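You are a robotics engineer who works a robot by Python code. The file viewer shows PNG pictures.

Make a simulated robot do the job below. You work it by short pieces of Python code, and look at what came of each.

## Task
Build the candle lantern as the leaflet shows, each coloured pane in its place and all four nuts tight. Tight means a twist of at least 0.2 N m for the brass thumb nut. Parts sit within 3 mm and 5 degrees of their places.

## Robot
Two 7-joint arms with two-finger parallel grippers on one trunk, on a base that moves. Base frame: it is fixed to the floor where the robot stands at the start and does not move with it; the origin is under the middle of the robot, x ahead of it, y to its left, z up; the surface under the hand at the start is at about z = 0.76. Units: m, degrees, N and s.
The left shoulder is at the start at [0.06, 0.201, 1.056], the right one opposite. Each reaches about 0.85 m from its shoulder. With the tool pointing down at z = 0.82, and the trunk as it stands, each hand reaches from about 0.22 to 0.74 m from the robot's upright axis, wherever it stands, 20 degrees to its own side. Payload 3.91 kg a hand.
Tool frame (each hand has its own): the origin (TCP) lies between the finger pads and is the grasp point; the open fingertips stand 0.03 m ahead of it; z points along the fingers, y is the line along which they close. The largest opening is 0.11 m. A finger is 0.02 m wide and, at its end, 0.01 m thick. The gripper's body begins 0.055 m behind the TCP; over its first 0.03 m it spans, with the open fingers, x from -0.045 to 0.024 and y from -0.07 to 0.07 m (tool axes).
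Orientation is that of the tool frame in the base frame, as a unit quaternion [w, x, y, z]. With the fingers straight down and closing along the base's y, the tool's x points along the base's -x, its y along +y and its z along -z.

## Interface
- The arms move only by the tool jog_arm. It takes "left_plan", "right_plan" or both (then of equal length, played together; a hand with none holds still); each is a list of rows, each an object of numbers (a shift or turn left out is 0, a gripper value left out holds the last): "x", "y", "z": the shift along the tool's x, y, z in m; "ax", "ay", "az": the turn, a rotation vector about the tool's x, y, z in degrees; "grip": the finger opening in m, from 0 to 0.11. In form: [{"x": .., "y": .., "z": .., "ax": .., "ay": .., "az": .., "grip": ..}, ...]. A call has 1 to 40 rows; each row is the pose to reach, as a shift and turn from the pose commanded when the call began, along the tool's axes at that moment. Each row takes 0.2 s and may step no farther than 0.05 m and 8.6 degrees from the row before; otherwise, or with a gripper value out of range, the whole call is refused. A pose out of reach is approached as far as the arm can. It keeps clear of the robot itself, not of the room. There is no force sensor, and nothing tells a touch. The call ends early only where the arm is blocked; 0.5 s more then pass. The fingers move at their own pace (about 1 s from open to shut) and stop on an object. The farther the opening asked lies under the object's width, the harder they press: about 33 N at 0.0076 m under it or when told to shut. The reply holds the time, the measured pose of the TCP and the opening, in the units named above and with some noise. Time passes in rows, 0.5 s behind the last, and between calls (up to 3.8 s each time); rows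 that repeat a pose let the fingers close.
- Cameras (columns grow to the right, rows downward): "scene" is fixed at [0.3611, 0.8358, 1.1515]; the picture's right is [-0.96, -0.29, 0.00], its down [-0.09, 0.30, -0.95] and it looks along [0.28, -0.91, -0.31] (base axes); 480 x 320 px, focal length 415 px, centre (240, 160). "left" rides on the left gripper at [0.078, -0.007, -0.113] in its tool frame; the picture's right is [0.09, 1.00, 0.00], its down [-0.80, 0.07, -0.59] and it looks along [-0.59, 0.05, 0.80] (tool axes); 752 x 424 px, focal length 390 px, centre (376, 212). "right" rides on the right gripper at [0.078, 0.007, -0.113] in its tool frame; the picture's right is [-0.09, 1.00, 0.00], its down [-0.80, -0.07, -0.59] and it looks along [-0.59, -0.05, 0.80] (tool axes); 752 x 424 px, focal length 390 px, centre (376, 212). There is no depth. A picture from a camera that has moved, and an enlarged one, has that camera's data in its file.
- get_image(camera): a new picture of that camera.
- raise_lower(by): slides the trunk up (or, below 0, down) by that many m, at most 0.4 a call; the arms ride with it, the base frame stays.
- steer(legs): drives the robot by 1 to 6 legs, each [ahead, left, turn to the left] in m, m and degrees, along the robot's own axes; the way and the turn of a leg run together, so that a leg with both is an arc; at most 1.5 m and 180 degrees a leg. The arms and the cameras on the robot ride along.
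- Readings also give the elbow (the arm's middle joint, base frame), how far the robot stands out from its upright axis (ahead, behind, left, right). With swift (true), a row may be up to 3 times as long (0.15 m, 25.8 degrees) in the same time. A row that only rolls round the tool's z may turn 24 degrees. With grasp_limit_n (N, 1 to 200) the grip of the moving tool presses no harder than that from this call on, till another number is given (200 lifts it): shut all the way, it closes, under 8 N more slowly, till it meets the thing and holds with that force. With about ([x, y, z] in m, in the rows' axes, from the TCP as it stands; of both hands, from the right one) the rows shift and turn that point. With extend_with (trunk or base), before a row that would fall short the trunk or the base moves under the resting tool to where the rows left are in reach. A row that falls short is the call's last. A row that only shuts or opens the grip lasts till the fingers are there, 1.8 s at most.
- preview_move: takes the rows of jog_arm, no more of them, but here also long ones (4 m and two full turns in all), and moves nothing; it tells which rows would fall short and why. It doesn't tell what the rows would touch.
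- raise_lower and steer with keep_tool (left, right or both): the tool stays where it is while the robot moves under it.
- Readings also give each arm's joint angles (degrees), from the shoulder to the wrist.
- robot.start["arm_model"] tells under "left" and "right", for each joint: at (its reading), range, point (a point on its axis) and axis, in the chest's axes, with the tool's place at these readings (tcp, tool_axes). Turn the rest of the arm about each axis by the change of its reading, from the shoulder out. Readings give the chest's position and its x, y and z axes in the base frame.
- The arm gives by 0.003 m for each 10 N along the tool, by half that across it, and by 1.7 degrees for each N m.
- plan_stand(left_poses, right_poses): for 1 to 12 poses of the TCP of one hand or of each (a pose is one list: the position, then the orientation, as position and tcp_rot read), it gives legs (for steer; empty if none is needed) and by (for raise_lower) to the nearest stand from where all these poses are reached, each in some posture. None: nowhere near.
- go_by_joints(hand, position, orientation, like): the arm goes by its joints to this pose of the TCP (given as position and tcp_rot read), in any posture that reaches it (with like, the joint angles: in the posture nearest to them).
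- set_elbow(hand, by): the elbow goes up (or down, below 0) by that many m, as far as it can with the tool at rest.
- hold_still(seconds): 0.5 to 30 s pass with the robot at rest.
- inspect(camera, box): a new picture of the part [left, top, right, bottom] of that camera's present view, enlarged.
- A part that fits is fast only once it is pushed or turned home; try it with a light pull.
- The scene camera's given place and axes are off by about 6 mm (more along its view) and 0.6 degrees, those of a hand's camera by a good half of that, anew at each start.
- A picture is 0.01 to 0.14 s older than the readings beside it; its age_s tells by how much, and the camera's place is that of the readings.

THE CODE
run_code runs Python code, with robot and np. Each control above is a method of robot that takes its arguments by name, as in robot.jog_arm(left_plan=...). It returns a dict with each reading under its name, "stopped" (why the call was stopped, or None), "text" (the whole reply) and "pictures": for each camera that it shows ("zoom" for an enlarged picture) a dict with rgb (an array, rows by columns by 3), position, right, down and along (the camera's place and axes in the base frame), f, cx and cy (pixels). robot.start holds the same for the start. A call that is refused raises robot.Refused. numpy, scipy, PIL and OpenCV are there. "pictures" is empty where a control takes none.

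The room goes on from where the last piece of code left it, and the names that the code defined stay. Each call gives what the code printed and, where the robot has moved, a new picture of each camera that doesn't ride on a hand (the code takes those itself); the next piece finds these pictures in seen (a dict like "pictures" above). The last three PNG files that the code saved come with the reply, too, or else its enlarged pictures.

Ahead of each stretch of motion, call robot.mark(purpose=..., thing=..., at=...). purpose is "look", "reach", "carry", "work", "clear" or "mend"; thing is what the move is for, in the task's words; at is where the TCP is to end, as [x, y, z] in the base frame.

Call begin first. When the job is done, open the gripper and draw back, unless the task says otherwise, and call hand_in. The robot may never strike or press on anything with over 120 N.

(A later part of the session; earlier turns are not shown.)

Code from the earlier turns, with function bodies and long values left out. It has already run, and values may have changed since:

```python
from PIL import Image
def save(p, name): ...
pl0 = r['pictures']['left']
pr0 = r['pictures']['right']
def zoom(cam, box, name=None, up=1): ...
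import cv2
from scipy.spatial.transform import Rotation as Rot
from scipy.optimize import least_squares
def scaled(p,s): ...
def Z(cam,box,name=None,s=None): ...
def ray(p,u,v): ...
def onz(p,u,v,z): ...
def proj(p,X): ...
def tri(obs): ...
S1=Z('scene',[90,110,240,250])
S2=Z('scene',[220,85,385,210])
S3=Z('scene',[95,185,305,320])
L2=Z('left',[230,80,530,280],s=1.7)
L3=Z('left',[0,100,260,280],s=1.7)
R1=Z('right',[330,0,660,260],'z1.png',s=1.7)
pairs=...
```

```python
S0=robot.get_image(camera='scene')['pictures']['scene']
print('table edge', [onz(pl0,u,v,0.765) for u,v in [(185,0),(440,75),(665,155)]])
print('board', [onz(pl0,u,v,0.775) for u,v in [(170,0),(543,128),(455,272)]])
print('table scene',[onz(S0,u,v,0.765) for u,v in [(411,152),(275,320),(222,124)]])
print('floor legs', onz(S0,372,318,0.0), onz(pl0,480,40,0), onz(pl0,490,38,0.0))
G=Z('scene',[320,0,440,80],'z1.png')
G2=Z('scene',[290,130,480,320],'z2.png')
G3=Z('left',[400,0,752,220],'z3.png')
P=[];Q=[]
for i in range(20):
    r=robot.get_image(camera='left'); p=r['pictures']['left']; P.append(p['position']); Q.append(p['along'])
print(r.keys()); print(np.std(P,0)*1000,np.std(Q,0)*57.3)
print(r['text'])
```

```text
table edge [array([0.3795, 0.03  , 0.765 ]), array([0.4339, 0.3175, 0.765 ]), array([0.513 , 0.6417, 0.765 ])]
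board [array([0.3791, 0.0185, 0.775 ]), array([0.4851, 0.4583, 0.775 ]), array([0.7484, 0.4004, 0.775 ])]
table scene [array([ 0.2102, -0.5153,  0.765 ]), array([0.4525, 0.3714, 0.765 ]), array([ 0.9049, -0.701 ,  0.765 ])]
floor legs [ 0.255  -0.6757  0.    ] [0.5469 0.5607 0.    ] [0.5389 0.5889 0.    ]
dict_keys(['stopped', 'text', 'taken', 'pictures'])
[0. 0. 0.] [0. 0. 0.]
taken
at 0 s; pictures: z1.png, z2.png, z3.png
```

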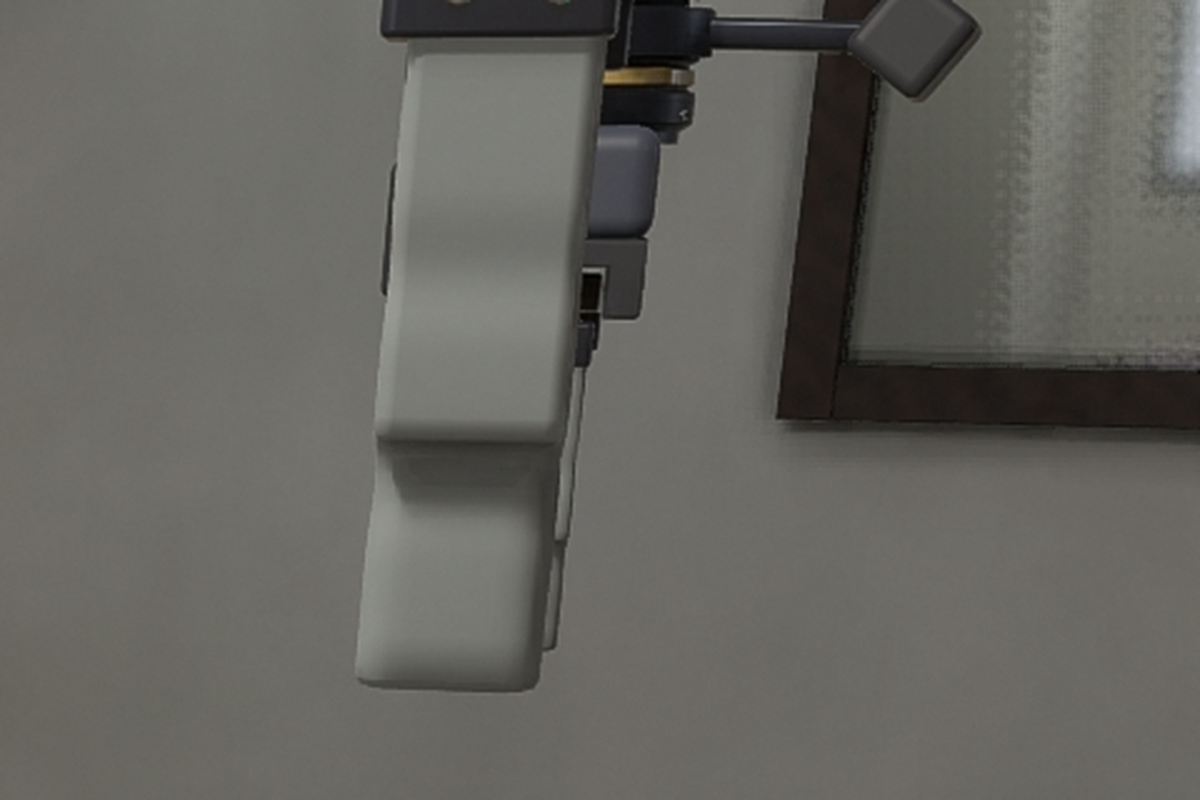

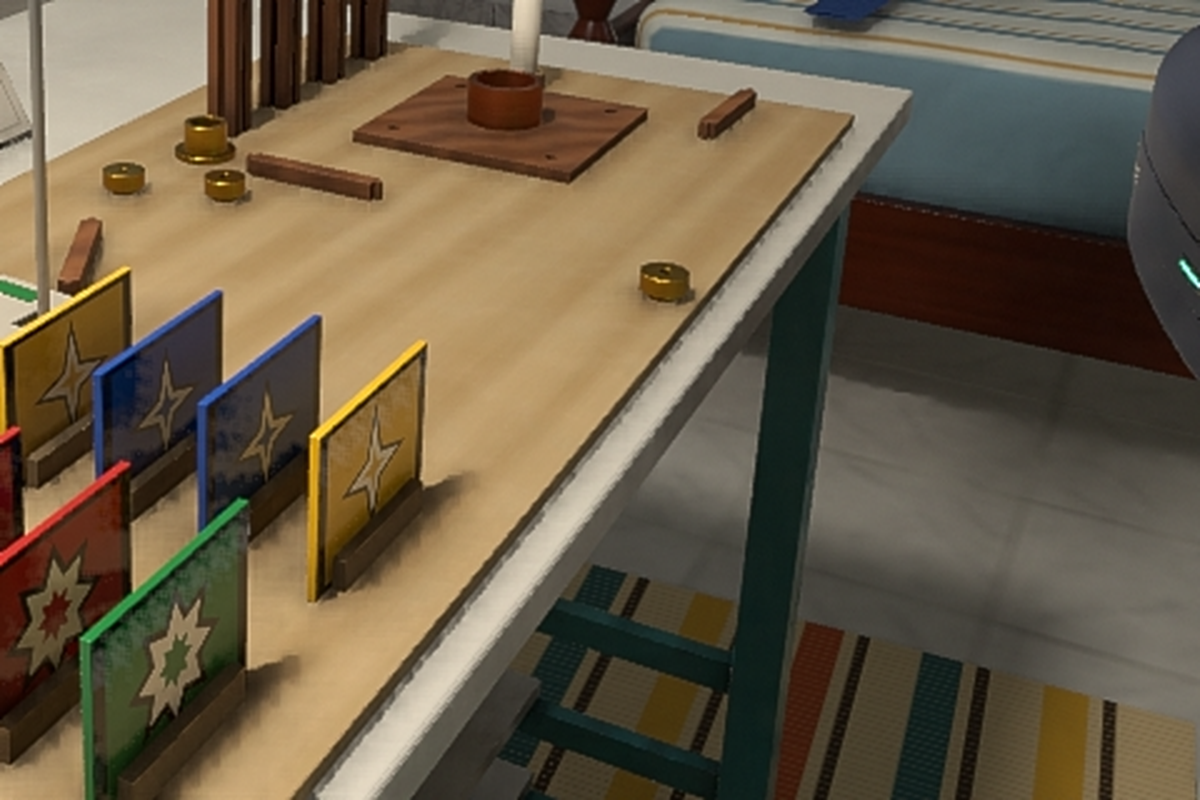

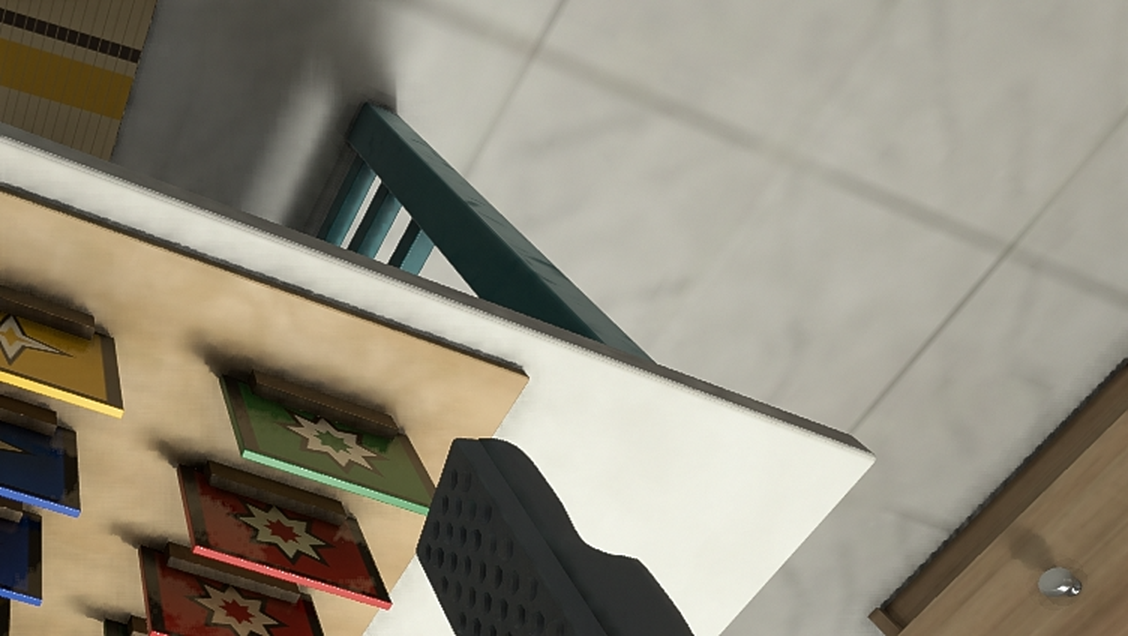

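```python
print({k:v for k,v in pr0.items() if k!='rgb'})
for k in robot.start:
    if k not in('pictures','arm_model','text'): print(k,robot.start[k])
AM=robot.start['arm_model']
def fk(hand,q):
    m=AM[hand]; R=np.eye(3); t=np.zeros(3); pts=[]
    for i in range(7):
        a=np.array(m['axis'][i]);a/=np.linalg.norm(a);p=np.array(m['point'][i])
        pts.append(R@p+t)
        Ri=Rot.from_rotvec(a*np.radians(q[i]-m['at'][i])).as_matrix()
        t=R@(p-Ri@p)+t; R=R@Ri
    return R@np.array(m['tcp'])+t, R@np.array(m['tool_axes']).T, pts
def Rdown(psi):
    return Rot.from_euler('z',psi,degrees=True).as_matrix()@np.diag([-1.,1,-1])
def quat(R):
    q=Rot.from_matrix(R).as_quat(); return [q[3],q[0],q[1],q[2]]
def q2R(q): return Rot.from_quat([q[1],q[2],q[3],q[0]]).as_matrix()
for h in ('left','right'):
    m=AM[h];P=np.array(m['point']); print(np.linalg.norm(P[3]-P[1]),np.linalg.norm(P[5]-P[3]))
    for e in (2,10,20,40,60,98):
        q=list(m['at']);q[3]=e;_,_,pts=fk(h,q);print(e,np.linalg.norm(pts[5]-pts[1]),end='; ')
    print()
G2=Z('scene',[290,250,400,320],'z2.png')
poses=[[0.60,-0.43,0.95]+quat(Rdown(-15)),[0.79,0.19,1.12]+quat(Rdown(-20)),[0.688,0.227,1.12]+quat(Rdown(-20)),[0.72,0.157,0.83]+quat(Rdown(-20))]
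print(robot.plan_stand(right_poses=poses)['text'])
lp=[[0.65,0.336,0.86]+quat(Rdown(75)),[0.77,0.14,1.05]+quat(Rdown(70)),[0.47,0.23,0.86]+quat(Rdown(75))]
print(robot.plan_stand(left_poses=lp,right_poses=poses)['text'])
```

```text
{'position': array([ 0.293 , -0.4188,  1.1764]), 'right': array([0.0896, 0.996 , 0.0003]), 'down': array([ 0.8019, -0.0723,  0.5931]), 'along': array([ 0.5908, -0.053 , -0.8051]), 'f': 390.3, 'cx': 376.0, 'cy': 212.0, 'age_s': 0.027}
stopped None
time_s 0.0
left_position [0.3757, 0.236, 1.1228]
left_tcp_rot [0.0, 0.0, 1.0, 0.0]
left_gripper_width 0.1101
left_joint angles [-9.6, 5.6, 0.4, 98.5, -20.0, 80.8, 14.2]
left_elbow [0.0961, 0.3126, 1.3738]
right_position [0.3722, -0.4239, 1.0632]
right_tcp_rot [0.0, 0.0, 1.0, -0.001]
right_gripper_width 0.1099
right_joint angles [22.2, 8.5, -0.9, 93.5, -19.6, 71.6, -17.8]
right_elbow [0.1065, -0.3365, 1.3623]
trunk travel left (down, up) [-0.5, 0.09]
robot x, y, heading [-0.0012, -0.0039, -0.1]
stands out [0.42, 0.29, 0.379, 0.494]
chest position [-0.0138, -0.0012, 1.0572]
chest axes [[0.9999, 0.0, 0.012], [0.0, 1.0, 0.0003], [-0.012, -0.0003, 0.9999]]
0.3379849256993572 0.31204091077933993
2 0.6499270422067297; 10 0.6475565084437996; 20 0.640166875852367; 40 0.6108899977925342; 60 0.5630898906771525; 98 0.4269069450894557; 
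0.33801973315177913 0.3120180283252876
2 0.6499383886254417; 10 0.6475655071208355; 20 0.6401729116003417; 40 0.6108901055725761; 60 0.563084239562934; 98 0.42689165962739134; 
legs: [[0.225, 0.15, 0.0], [0.0, 0.0, 30.0]]
by: 0.0
legs: [[0.225, 0.15, 0.0], [0.0, 0.0, 15.0]]
by: 0.0
at 0 s; pictures: scene, z2.png
```

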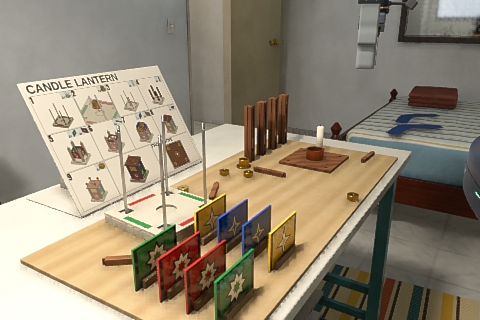

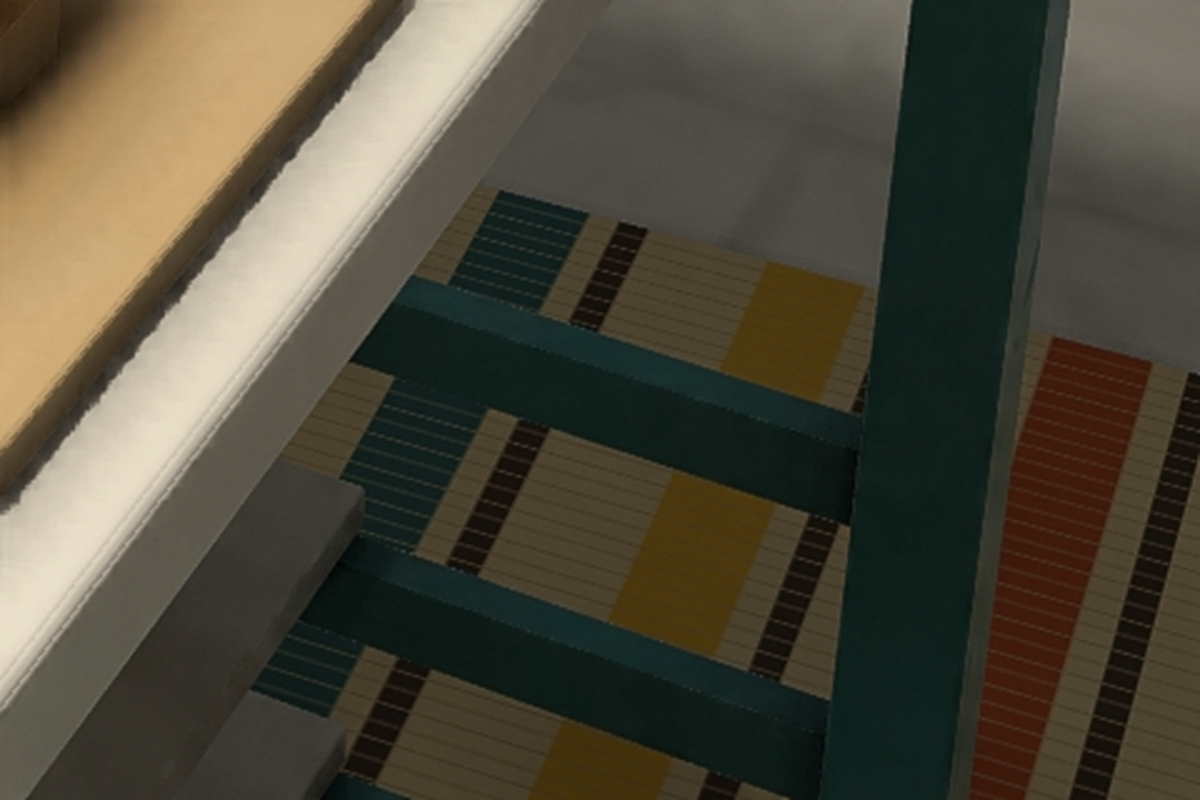

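```python
n_=np.array([0.967,-0.253,0]);t_=np.array([0.253,0.967,0])
def onplane(p,u,v,nn,c):
    o,d=ray(p,u,v); return o+d*(c-nn@o)/(nn@d)
for tt in(-0.36,-0.40):
  for a in [(362,490),(340,725),(860,420),(985,600)]:
    X=onplane(G2,*a,t_,tt);print(tt,a,X,'n',X@n_)
def ik(hand,p,R,q0,w=0.02):
    m=AM[hand];lo=np.array(m['range'])[:,0]+2;hi=np.array(m['range'])[:,1]-2
    def f(q):
        pp,RR,_=fk(hand,q)
        return np.r_[(pp-p)*1000,Rot.from_matrix(RR@R.T).as_rotvec()*300,(q-q0)*w]
    s=least_squares(f,np.clip(q0,lo+.1,hi-.1),bounds=(lo,hi));return s.x,np.linalg.norm(s.fun[:6])
def chk(stand,hand,p,psi,dz=0.0):
    x,y,h=stand;Rb=Rot.from_euler('z',h,degrees=True).as_matrix()
    c=np.array([x,y,0])+Rb@np.array([-0.0138-0.011,0,1.0572+0.008+dz]);Rc=Rb@np.array(robot.start['chest axes']).T
    pp=Rc.T@(np.array(p)-c);R=Rc.T@Rdown(psi)
    return ik(hand,pp,R,np.array(AM[hand]['at']))
tasks=[('right','post4',[0.60,-0.43,0.93],-15),('right','cup',[0.66,-0.175,0.81],-20),('right','rail2',[0.34,-0.35,0.81],75),('right','nutC',[0.37,-0.05,0.81],0),
('right','rodC hi',[0.79,0.19,1.13],-20),('right','rodB hi',[0.688,0.227,1.13],-20),('right','ctr lo',[0.72,0.157,0.83],-20),('right','nutC',[0.79,0.19,1.0],0),
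('left','G2',[0.65,0.336,0.86],75),('left','G2',[0.65,0.336,0.86],-105),('left','Y1',[0.474,0.232,0.86],75),('left','Y1',[0.474,0.232,0.86],-105),('left','far',[0.77,0.14,1.06],70),('left','far',[0.77,0.14,1.06],-110),('left','rodD',[0.752,0.088,1.0],0),('left','rail4',[0.7,0.37,0.81],0)]
for st in [(0.21,0.20,-15),(0.21,0.20,0),(0.2,0.16,0),(0.2,0.16,10)]:
    print(st,'n',st[0]*.967-st[1]*.253)
    for h,nm,p,psi in tasks:
        q,e=chk(st,h,p,psi,0.06);print('  ',h,nm,psi,np.round(q),round(e,1))
```

```text
-0.36 (362, 490) [ 0.4463 -0.489   0.2165] n 0.5552908803098726
-0.36 (340, 725) [ 0.4479 -0.4895  0.1212] n 0.5569083217795984
-0.36 (860, 420) [ 0.2936 -0.4491  0.3021] n 0.3974913146370972
-0.36 (985, 600) [ 0.2515 -0.4381  0.2526] n 0.3540678079452521
-0.4 (362, 490) [ 0.449  -0.5311  0.1868] n 0.5685513515144452
-0.4 (340, 725) [ 0.4506 -0.5315  0.0884] n 0.5702201575803216
-0.4 (860, 420) [ 0.2914 -0.4899  0.2751] n 0.4057405930936042
-0.4 (985, 600) [ 0.2481 -0.4785  0.224 ] n 0.36093809932469073
(0.21, 0.2, -15) n 0.15246999999999997
   right post4 -15 [ 30.  53.  -0.  54. -19.  64. -23.] 0.0
   right cup -20 [  4.  62.  -9.  80. -21.  37.  14.] 0.0
   right rail2 75 [  65.   40.   13.  107.  -52.   25. -100.] 0.0
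   right nutC 0 [-11.  59. -22. 144.   4. -21. -20.] 0.0
   right rodC hi -20 [-37.  81.   1.   4. -17. 107.  39.] 2.9
   right rodB hi -20 [-44.  56.   2.  55. -16.  84.  54.] 0.0
   right ctr lo -20 [-32.  79.  -6.  65. -15.  48.  46.] 0.0
   right nutC 0 [-34.  78.   2.  33. -19.  81.  24.] 0.0
   left G2 75 [-16.  48. -33. 115.  12.  20.  72.] 0.0
   left G2 -105 [ 17.  43.   9. 115. -57.  31. -49.] 0.0
   left Y1 75 [-43.  53. -22. 139.  42.   0.  76.] 0.0
   left Y1 -105 [ -4.  52.  17. 139. -94.  33.  23.] 0.0
   left far 70 [-26.  49. -17.  68.  -7.  70. 102.] 0.0
   left far -110 [ -8.  49.  17.  68. -33.  75. -63.] 0.0
   left rodD 0 [-22.  56.  -3.  68. -18.  65.  44.] 0.0
   left rail4 0 [  8.  52. -13. 103. -25.  22.  23.] 0.0
(0.21, 0.2, 0) n 0.15246999999999997
   right post4 -15 [ 48.  42.  -3.  65. -13.  58. -29.] 0.0
   right cup -20 [ 18.  52. -13.  92. -17.  29.   9.] 0.0
   right rail2 75 [  92.   37.   19.  110.  -48.   21. -111.] 0.0
   right nutC 0 [ 14.  58. -21. 150.   1. -34. -25.] 5.8
   right rodC hi -20 [-26.  56.  -2.  44. -16.  89.  46.] 0.0
   right rodB hi -20 [-34.  43.   0.  71. -17.  78.  59.] 0.0
   right ctr lo -20 [-23.  69. -13.  80. -11.  38.  46.] 0.0
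   right nutC 0 [-22.  62.  -1.  57. -19.  70.  29.] 0.0
   left G2 75 [-27.  56. -28. 104.   7.  27.  79.] 0.0
   left G2 -105 [  5.  53.  14. 104. -55.  39. -53.] 0.0
   left Y1 75 [-56.  58. -25. 129.  33.  10.  82.] 0.0
   left Y1 -105 [-21.  55.  12. 129. -77.  28.   2.] 0.0
   left far 70 [-34.  63. -10.  49.  -9.  79. 101.] 0.0
   left far -110 [-23.  63.  17.  49. -32.  82. -69.] 0.0
   left rodD 0 [-33.  69.   1.  49. -18.  73.  40.] 0.0
   left rail4 0 [ -4.  61.  -7.  91. -27.  31.  25.] 0.0
(0.2, 0.16, 0) n 0.15292
   right post4 -15 [ 44.  40.  -4.  72. -14.  54. -24.] 0.0
   right cup -20 [ 11.  54. -14.  93. -16.  28.  14.] 0.0
   right rail2 75 [ 85.  35.  13. 117. -55.  15. -98.] 0.0
   right nutC 0 [  1.  63. -17. 150.   8. -35. -15.] 5.7
   right rodC hi -20 [-29.  64.  -2.  31. -16.  94.  48.] 0.0
   right rodB hi -20 [-37.  49.  -1.  62. -16.  81.  60.] 0.0
   right ctr lo -20 [-25.  72. -12.  74. -11.  42.  50.] 0.0
   right nutC 0 [-25.  67.  -0.  48. -18.  74.  31.] 0.0
   left G2 75 [-21.  55. -27. 103.   4.  28.  75.] 0.0
   left G2 -105 [ 10.  52.  14. 103. -54.  40. -60.] 0.0
   left Y1 75 [-48.  56. -26. 132.  31.   7.  75.] 0.0
   left Y1 -105 [-13.  52.  12. 132. -81.  28.  -2.] 0.0
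   left far 70 [-31.  60. -11.  52.  -9.  77.  97.] 0.0
   left far -110 [-19.  61.  17.  52. -33.  81. -72.] 0.0
   left rodD 0 [-29.  66.   1.  54. -19.  71.  37.] 0.0
   left rail4 0 [  1.  60.  -6.  89. -28.  33.  19.] 0.0
(0.2, 0.16, 10) n 0.15292
   right post4 -15 [ 56.  35.  -5.  76.  -9.  52. -31.] 0.0
   right cup -20 [ 22.  48. -16. 100. -13.  23.   9.] 0.0
   right rail2 75 [ 107.   36.   21.  116.  -51.   15. -108.] 0.0
   right nutC 0 [  85.   77.   39.  150. -136.   74.   85.] 26.3
   right rodC hi -20 [-21.  52.  -4.  49. -16.  87.  51.] 0.0
   right rodB hi -20 [-30.  40.  -2.  72. -17.  78.  63.] 0.0
   right ctr lo -20 [-20.  66. -17.  84.  -8.  36.  49.] 0.0
   right nutC 0 [-17.  57.  -3.  61. -18.  68.  33.] 0.0
   left G2 75 [-27.  60. -23.  94.   1.  33.  79.] 0.0
   left G2 -105 [  1.  59.  16.  94. -52.  45. -64.] 0.0
   left Y1 75 [-55.  59. -25. 125.  25.  13.  79.] 0.0
   left Y1 -105 [-20.  56.  14. 125. -72.  30. -14.] 0.0
   left far 70 [-36.  71.  -6.  36. -11.  85.  96.] 0.0
   left far -110 [-30.  71.  15.  36. -30.  87. -78.] 0.0
   left rodD 0 [-37.  76.   3.  39. -19.  78.  34.] 0.0
   left rail4 0 [ -7.  67.  -3.  80. -28.  39.  19.] 0.0
at 0 s; pictures: none, as the robot has not moved
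```

```python
import time, pickle
VIEWS={}
def mosaic(cam,k=4,box=None):
    p=robot.get_image(camera=cam)['pictures'][cam]
    H,W=p['rgb'].shape[:2]
    out=cv2.resize(np.asarray(p['rgb']).astype(np.uint8),(W*k,H*k),interpolation=cv2.INTER_CUBIC)
    tw,th=W/k,H/k
    if box is None: box=[0,0,W,H if cam=='scene' else 318]
    nx=int(np.ceil((box[2]-box[0])/tw-1e-6));ny=int(np.ceil((box[3]-box[1])/th-1e-6))
    F=p['f']*k;CX=p['cx']*k;CY=p['cy']*k
    for j in range(ny):
        for i in range(nx):
            x0=min(box[0]+i*tw,W-tw);y0=min(box[1]+j*th,H-th)
            z=robot.inspect(camera=cam,box=[float(x0),float(y0),float(x0+tw),float(y0+th)])['pictures']['zoom']
            s=F/z['f']
            M=np.array([[s,0,CX-s*z['cx']+0.5*s-0.5],[0,s,CY-s*z['cy']+0.5*s-0.5]])
            im=np.asarray(z['rgb']).astype(np.uint8)
            w=cv2.warpAffine(im,M,(W*k,H*k),flags=cv2.INTER_LINEAR,borderMode=cv2.BORDER_REPLICATE)
            m=cv2.warpAffine(np.ones(im.shape[:2],np.uint8),M,(W*k,H*k),flags=cv2.INTER_NEAREST)>0
            out[m]=w[m]
    q=dict(p);q.update(rgb=out,f=F,cx=CX,cy=CY,cam=cam,k=k,last=(z['f'],z['cx'],z['cy']))
    return q
t0=time.time()
v=mosaic('left',4);print(time.time()-t0,v['last'],v['f']);VIEWS['L0']=v
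v=mosaic('right',4);VIEWS['R0']=v
v=mosaic('scene',6,[80,80,400,320]);print(time.time()-t0,v['last'],v['f']);VIEWS['S0']=v
for k,h in(('L0','left'),('R0','right')):
    VIEWS[k]['tcp']=np.array(robot.start[h+'_position']);VIEWS[k]['Rt']=q2R(robot.start[h+'_tcp_rot']);VIEWS[k]['grip']=robot.start[h+'_gripper_width']
Image.fromarray(VIEWS['S0']['rgb']).resize((1440,960)).save('z1.png')
G=Z('scene',[320,0,440,80])
for nm,a in {'tip':(550,650),'body bot':(640,318),'purple top':(660,128),'purple bot':(655,235),'flange':(695,100),'cam low':(918,100),'cam right':(982,32),'cam left':(848,38),'stalk':(780,50),'back':(383,290),'back2':(392,165)}.items():
    X=onplane(G,*a,np.array([0,1,0]),-0.4239);print(nm,Rdown(0).T@(X-np.array(robot.start['right_position'])))
```

```text
16.419903993606567 (1561.1, -752.0, 0.0) 1561.2
49.16865658760071 (2491.0, -480.0, -640.0) 2491.2
tip [ 0.0269 -0.      0.0255]
body bot [ 0.0418 -0.     -0.0644]
purple top [ 0.0418 -0.     -0.1137]
purple bot [ 0.0434 -0.     -0.0861]
flange [ 0.0501 -0.     -0.1208]
cam low [ 0.1064 -0.     -0.1203]
cam right [ 0.1202 -0.     -0.1371]
cam left [ 0.0871 -0.     -0.136 ]
stalk [ 0.0703 -0.     -0.1332]
back [-0.0272 -0.     -0.0714]
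back2 [-0.0276 -0.     -0.1045]
at 0 s; pictures: z1.png
```

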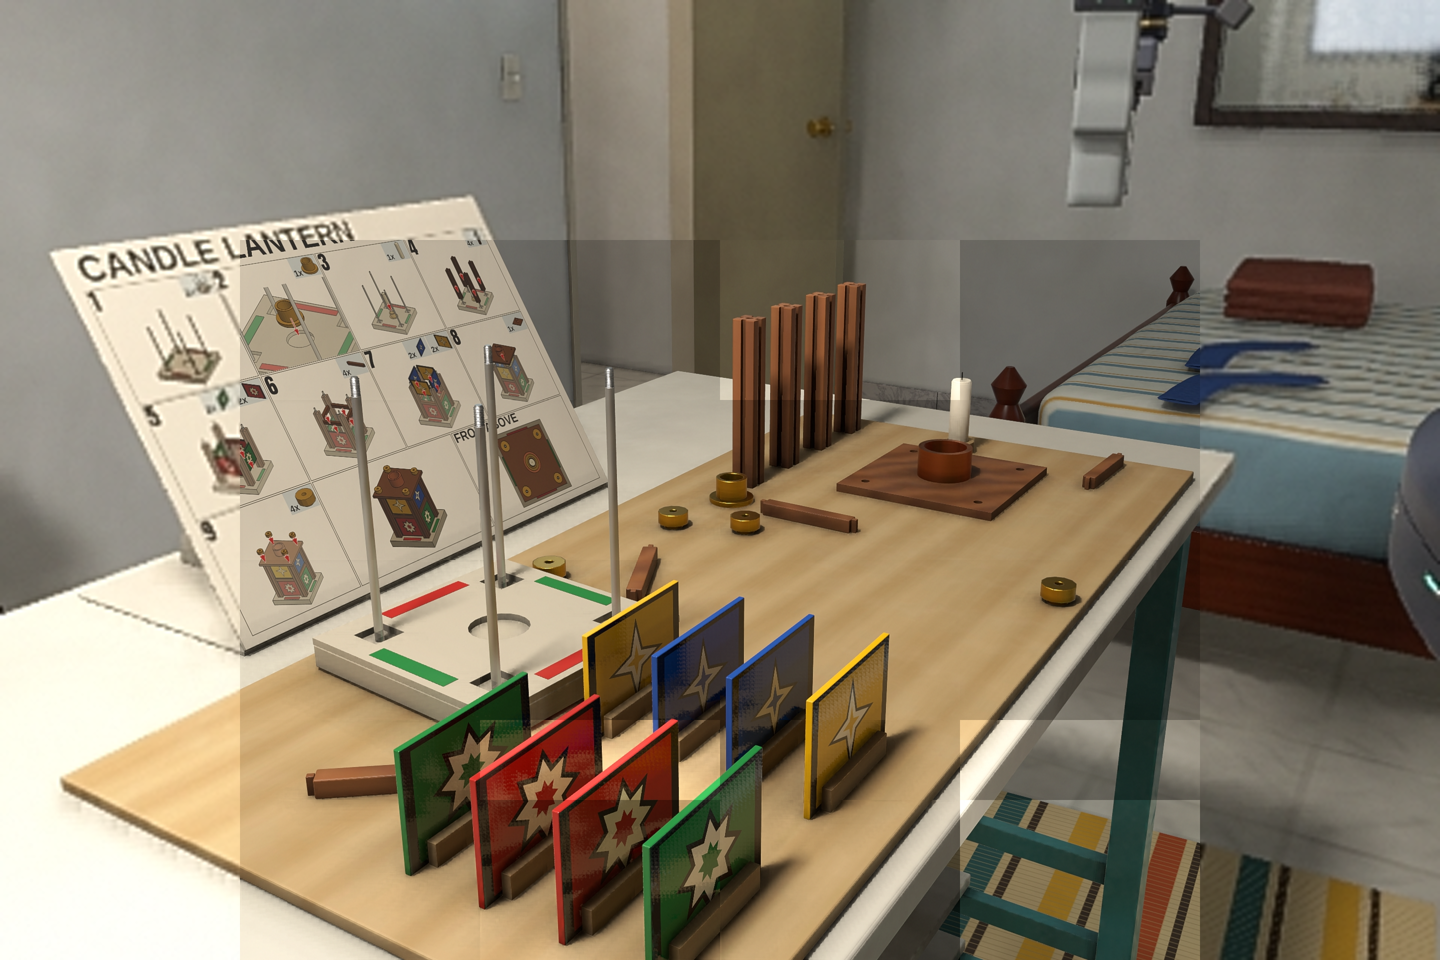

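```python
LOG=[]
ST={}
def upd(r):
    for k,v in r.items():
        if k not in('pictures','text'): ST[k]=v
    LOG.append({k:v for k,v in r.items() if k!='pictures'})
    if r.get('stopped'): print('STOPPED',r['stopped'])
    return r
upd(robot.start)
robot.mark(purpose='reach',thing='candle cup',at=[0.516,-0.257,1.143])
r=upd(robot.raise_lower(by=0.08));print(r['text'])
r=upd(robot.steer(legs=[[0.197,0.236,-9]]));print(r['text']);print(r['pictures'].keys())
```

```text
time_s: 1.5
left_position: [0.375, 0.2359, 1.201]
left_tcp_rot: [0.0, 0.0, 1.0, 0.001]
left_gripper_width: 0.1101
left_joint angles: [-10.0, 5.8, -0.2, 98.5, -20.0, 80.4, 14.2]
left_elbow: [0.0953, 0.3119, 1.4538]
right_position: [0.3714, -0.4239, 1.1421]
right_tcp_rot: [0.0, 0.0, 1.0, -0.001]
right_gripper_width: 0.1099
right_joint angles: [22.2, 8.6, -0.8, 93.4, -19.6, 71.5, -17.7]
right_elbow: [0.1064, -0.3366, 1.4447]
trunk travel left (down, up): [-0.58, 0.01]
robot x, y, heading: [-0.0012, -0.0039, -0.1]
stands out: [0.42, 0.29, 0.378, 0.494]
chest position: [-0.0132, -0.0001, 1.1376]
chest axes: [[0.9999, 0.0, 0.0119], [0.0, 1.0, 0.0004], [-0.0119, -0.0004, 0.9999]]
time_s: 4.2
left_position: [0.6245, 0.3975, 1.2012]
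left_tcp_rot: [0.001, 0.079, 0.997, 0.001]
left_gripper_width: 0.1101
left_joint angles: [-10.4, 3.2, 0.1, 100.7, -20.1, 80.5, 14.6]
left_elbow: [0.3403, 0.5245, 1.4514]
right_position: [0.5161, -0.2542, 1.1425]
right_tcp_rot: [0.0, 0.078, 0.997, 0.0]
right_gripper_width: 0.1099
right_joint angles: [22.7, 6.2, -1.1, 95.6, -19.2, 70.8, -18.6]
right_elbow: [0.2557, -0.1176, 1.4468]
trunk travel left (down, up): [-0.58, 0.01]
robot x, y, heading: [0.2128, 0.2222, -8.9]
stands out: [0.423, 0.287, 0.381, 0.494]
chest position: [0.2145, 0.2236, 1.1408]
chest axes: [[0.9877, -0.1561, -0.0011], [0.1561, 0.9877, 0.0003], [0.001, -0.0005, 1.0]]
dict_keys([])
at 4 s; pictures: scene
```

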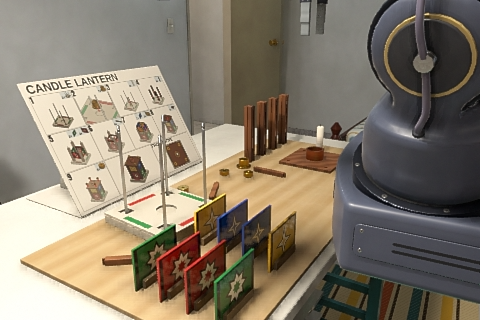

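```python
def mosaic(cam,k=4,box=None):
    p=robot.get_image(camera=cam)['pictures'][cam]
    H,W=p['rgb'].shape[:2]
    base=cv2.resize(np.asarray(p['rgb']).astype(np.uint8),(W*k,H*k),interpolation=cv2.INTER_CUBIC);out=base.copy()
    tw,th=W/k,H/k
    if box is None: box=[0,0,W,H if cam=='scene' else 318]
    box=[max(0,box[0]),max(0,box[1]),min(W,box[2]),min(H,box[3])]
    nx=max(1,int(np.ceil((box[2]-box[0])/tw-0.02)));ny=max(1,int(np.ceil((box[3]-box[1])/th-0.02)))
    bx=(box[0]+box[2])/2-nx*tw/2;by=(box[1]+box[3])/2-ny*th/2
    bx=max(0,min(bx,W-nx*tw));by=max(0,min(by,H-ny*th))
    bx=round(bx*k)/k;by=round(by*k)/k
    F=p['f']*k;CX=p['cx']*k;CY=p['cy']*k
    for j in range(ny):
        for i in range(nx):
            x0=min(bx+i*tw,W-tw);y0=min(by+j*th,H-th)
            z=robot.inspect(camera=cam,box=[float(x0),float(y0),float(x0+tw),float(y0+th)])['pictures']['zoom']
            s=F/z['f']
            M=np.array([[s,0,CX-s*z['cx']+0.5*s-0.5],[0,s,CY-s*z['cy']+0.5*s-0.5]])
            im=np.asarray(z['rgb']).astype(np.uint8)
            w=cv2.warpAffine(im,M,(W*k,H*k),flags=cv2.INTER_LINEAR,borderMode=cv2.BORDER_REPLICATE)
            m=cv2.warpAffine(np.ones(im.shape[:2],np.uint8),M,(W*k,H*k),flags=cv2.INTER_NEAREST)>0
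            a=w[m].astype(np.float32);b=base[m].astype(np.float32)
            g=np.median((b[::7]+4)/(a[::7]+4),0)
            out[m]=np.clip(a*g,0,255).astype(np.uint8)
    q=dict(p);q.update(rgb=out,f=F,cx=CX,cy=CY,cam=cam,k=k)
    if cam!='scene':
        q['tcp']=np.array(ST[cam+'_position']);q['Rt']=q2R(ST[cam+'_tcp_rot']);q['grip']=ST[cam+'_gripper_width']
    return q
def Rcam(p): return np.array([p['right'],p['down'],p['along']]).T
VIEWS['L1']=mosaic('left',4);VIEWS['R1']=mosaic('right',4)
for k in('L0','L1','R0','R1'):
    v=VIEWS[k];print(k,v['Rt'].T@(v['position']-v['tcp']),(v['Rt'].T@Rcam(v)).T.ravel())
Image.fromarray(VIEWS['L1']['rgb']).resize((1504,848),Image.LANCZOS).save('z1.png')
Image.fromarray(VIEWS['R1']['rgb']).resize((1504,848),Image.LANCZOS).save('z2.png')
```

```text
L0 [ 0.0807 -0.0073 -0.1144] [ 0.088   0.9961  0.0006 -0.8003  0.071  -0.5954 -0.5932  0.0519  0.8034]
L1 [ 0.0803 -0.0069 -0.1136] [ 0.0891  0.996   0.0005 -0.8017  0.0721 -0.5934 -0.591   0.0525  0.805 ]
R0 [ 0.0792  0.0049 -0.1132] [-0.0896  0.996  -0.0023 -0.8019 -0.0735 -0.593  -0.5908 -0.0514  0.8052]
R1 [ 0.0777  0.0074 -0.115 ] [-0.0889  0.996  -0.0011 -0.8011 -0.0721 -0.5943 -0.592  -0.0519  0.8042]
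at 4 s; pictures: z1.png, z2.png
```

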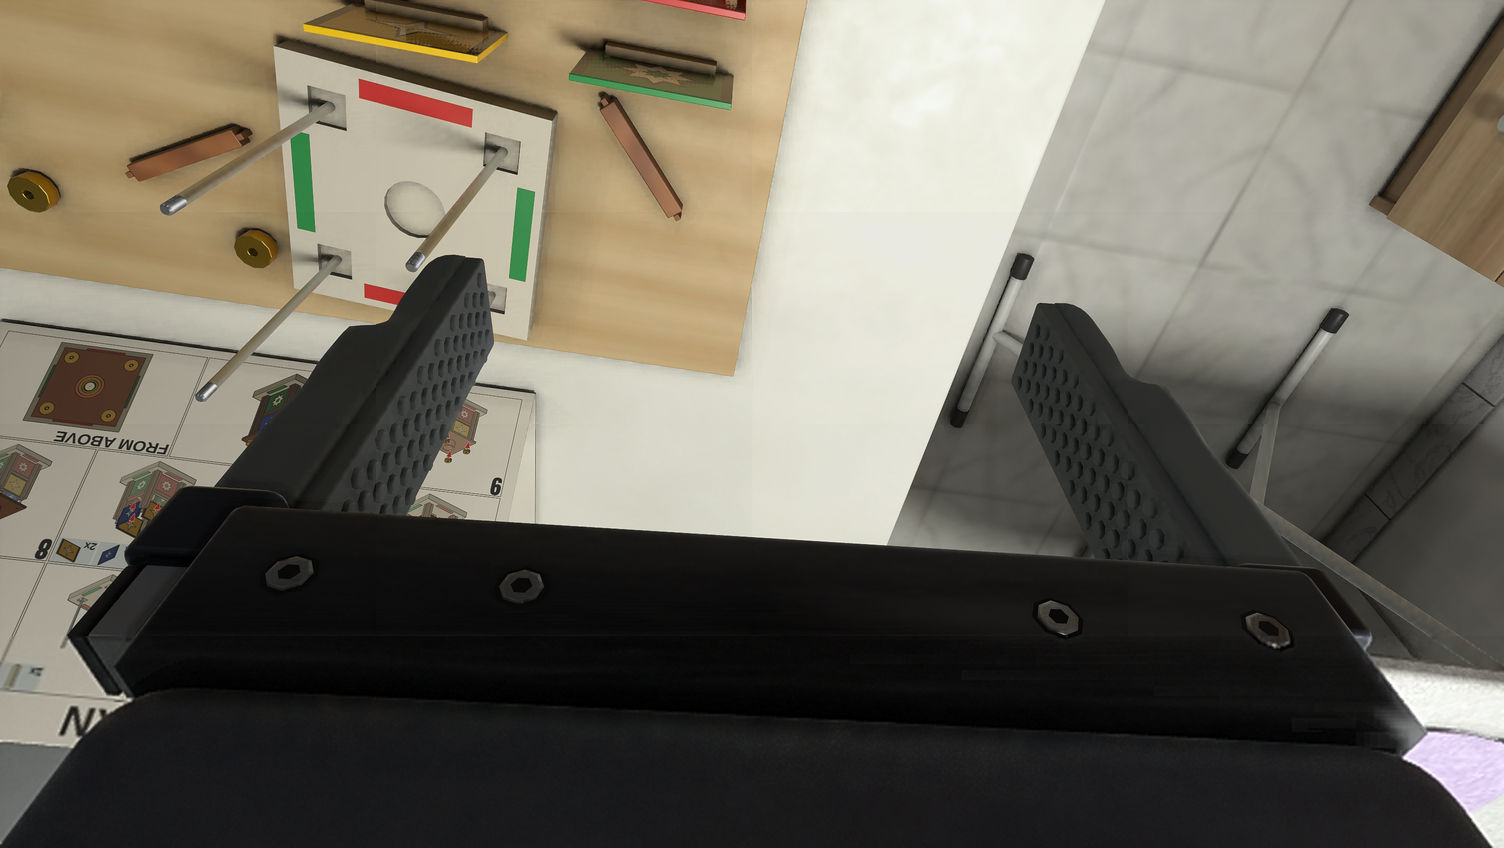

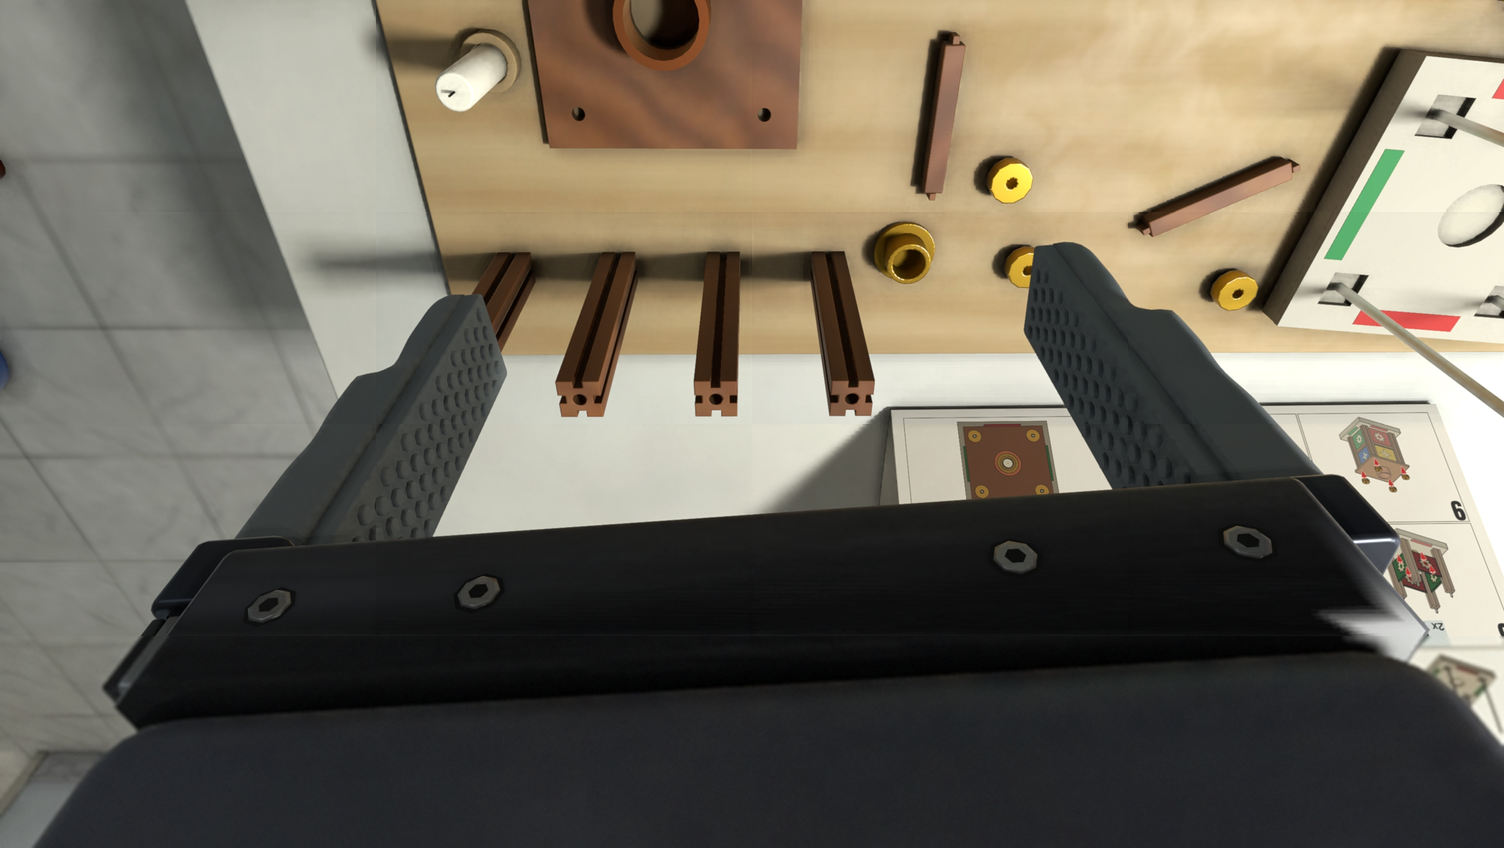

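```python
Z('right',[330,170,455,240],'z1.png',1.6)
Z('left',[125,15,285,175],'z2.png',2)
Z('right',[425,5,665,160],'z3.png',1.8)
```

```text
at 4 s; pictures: z1.png, z2.png, z3.png
```

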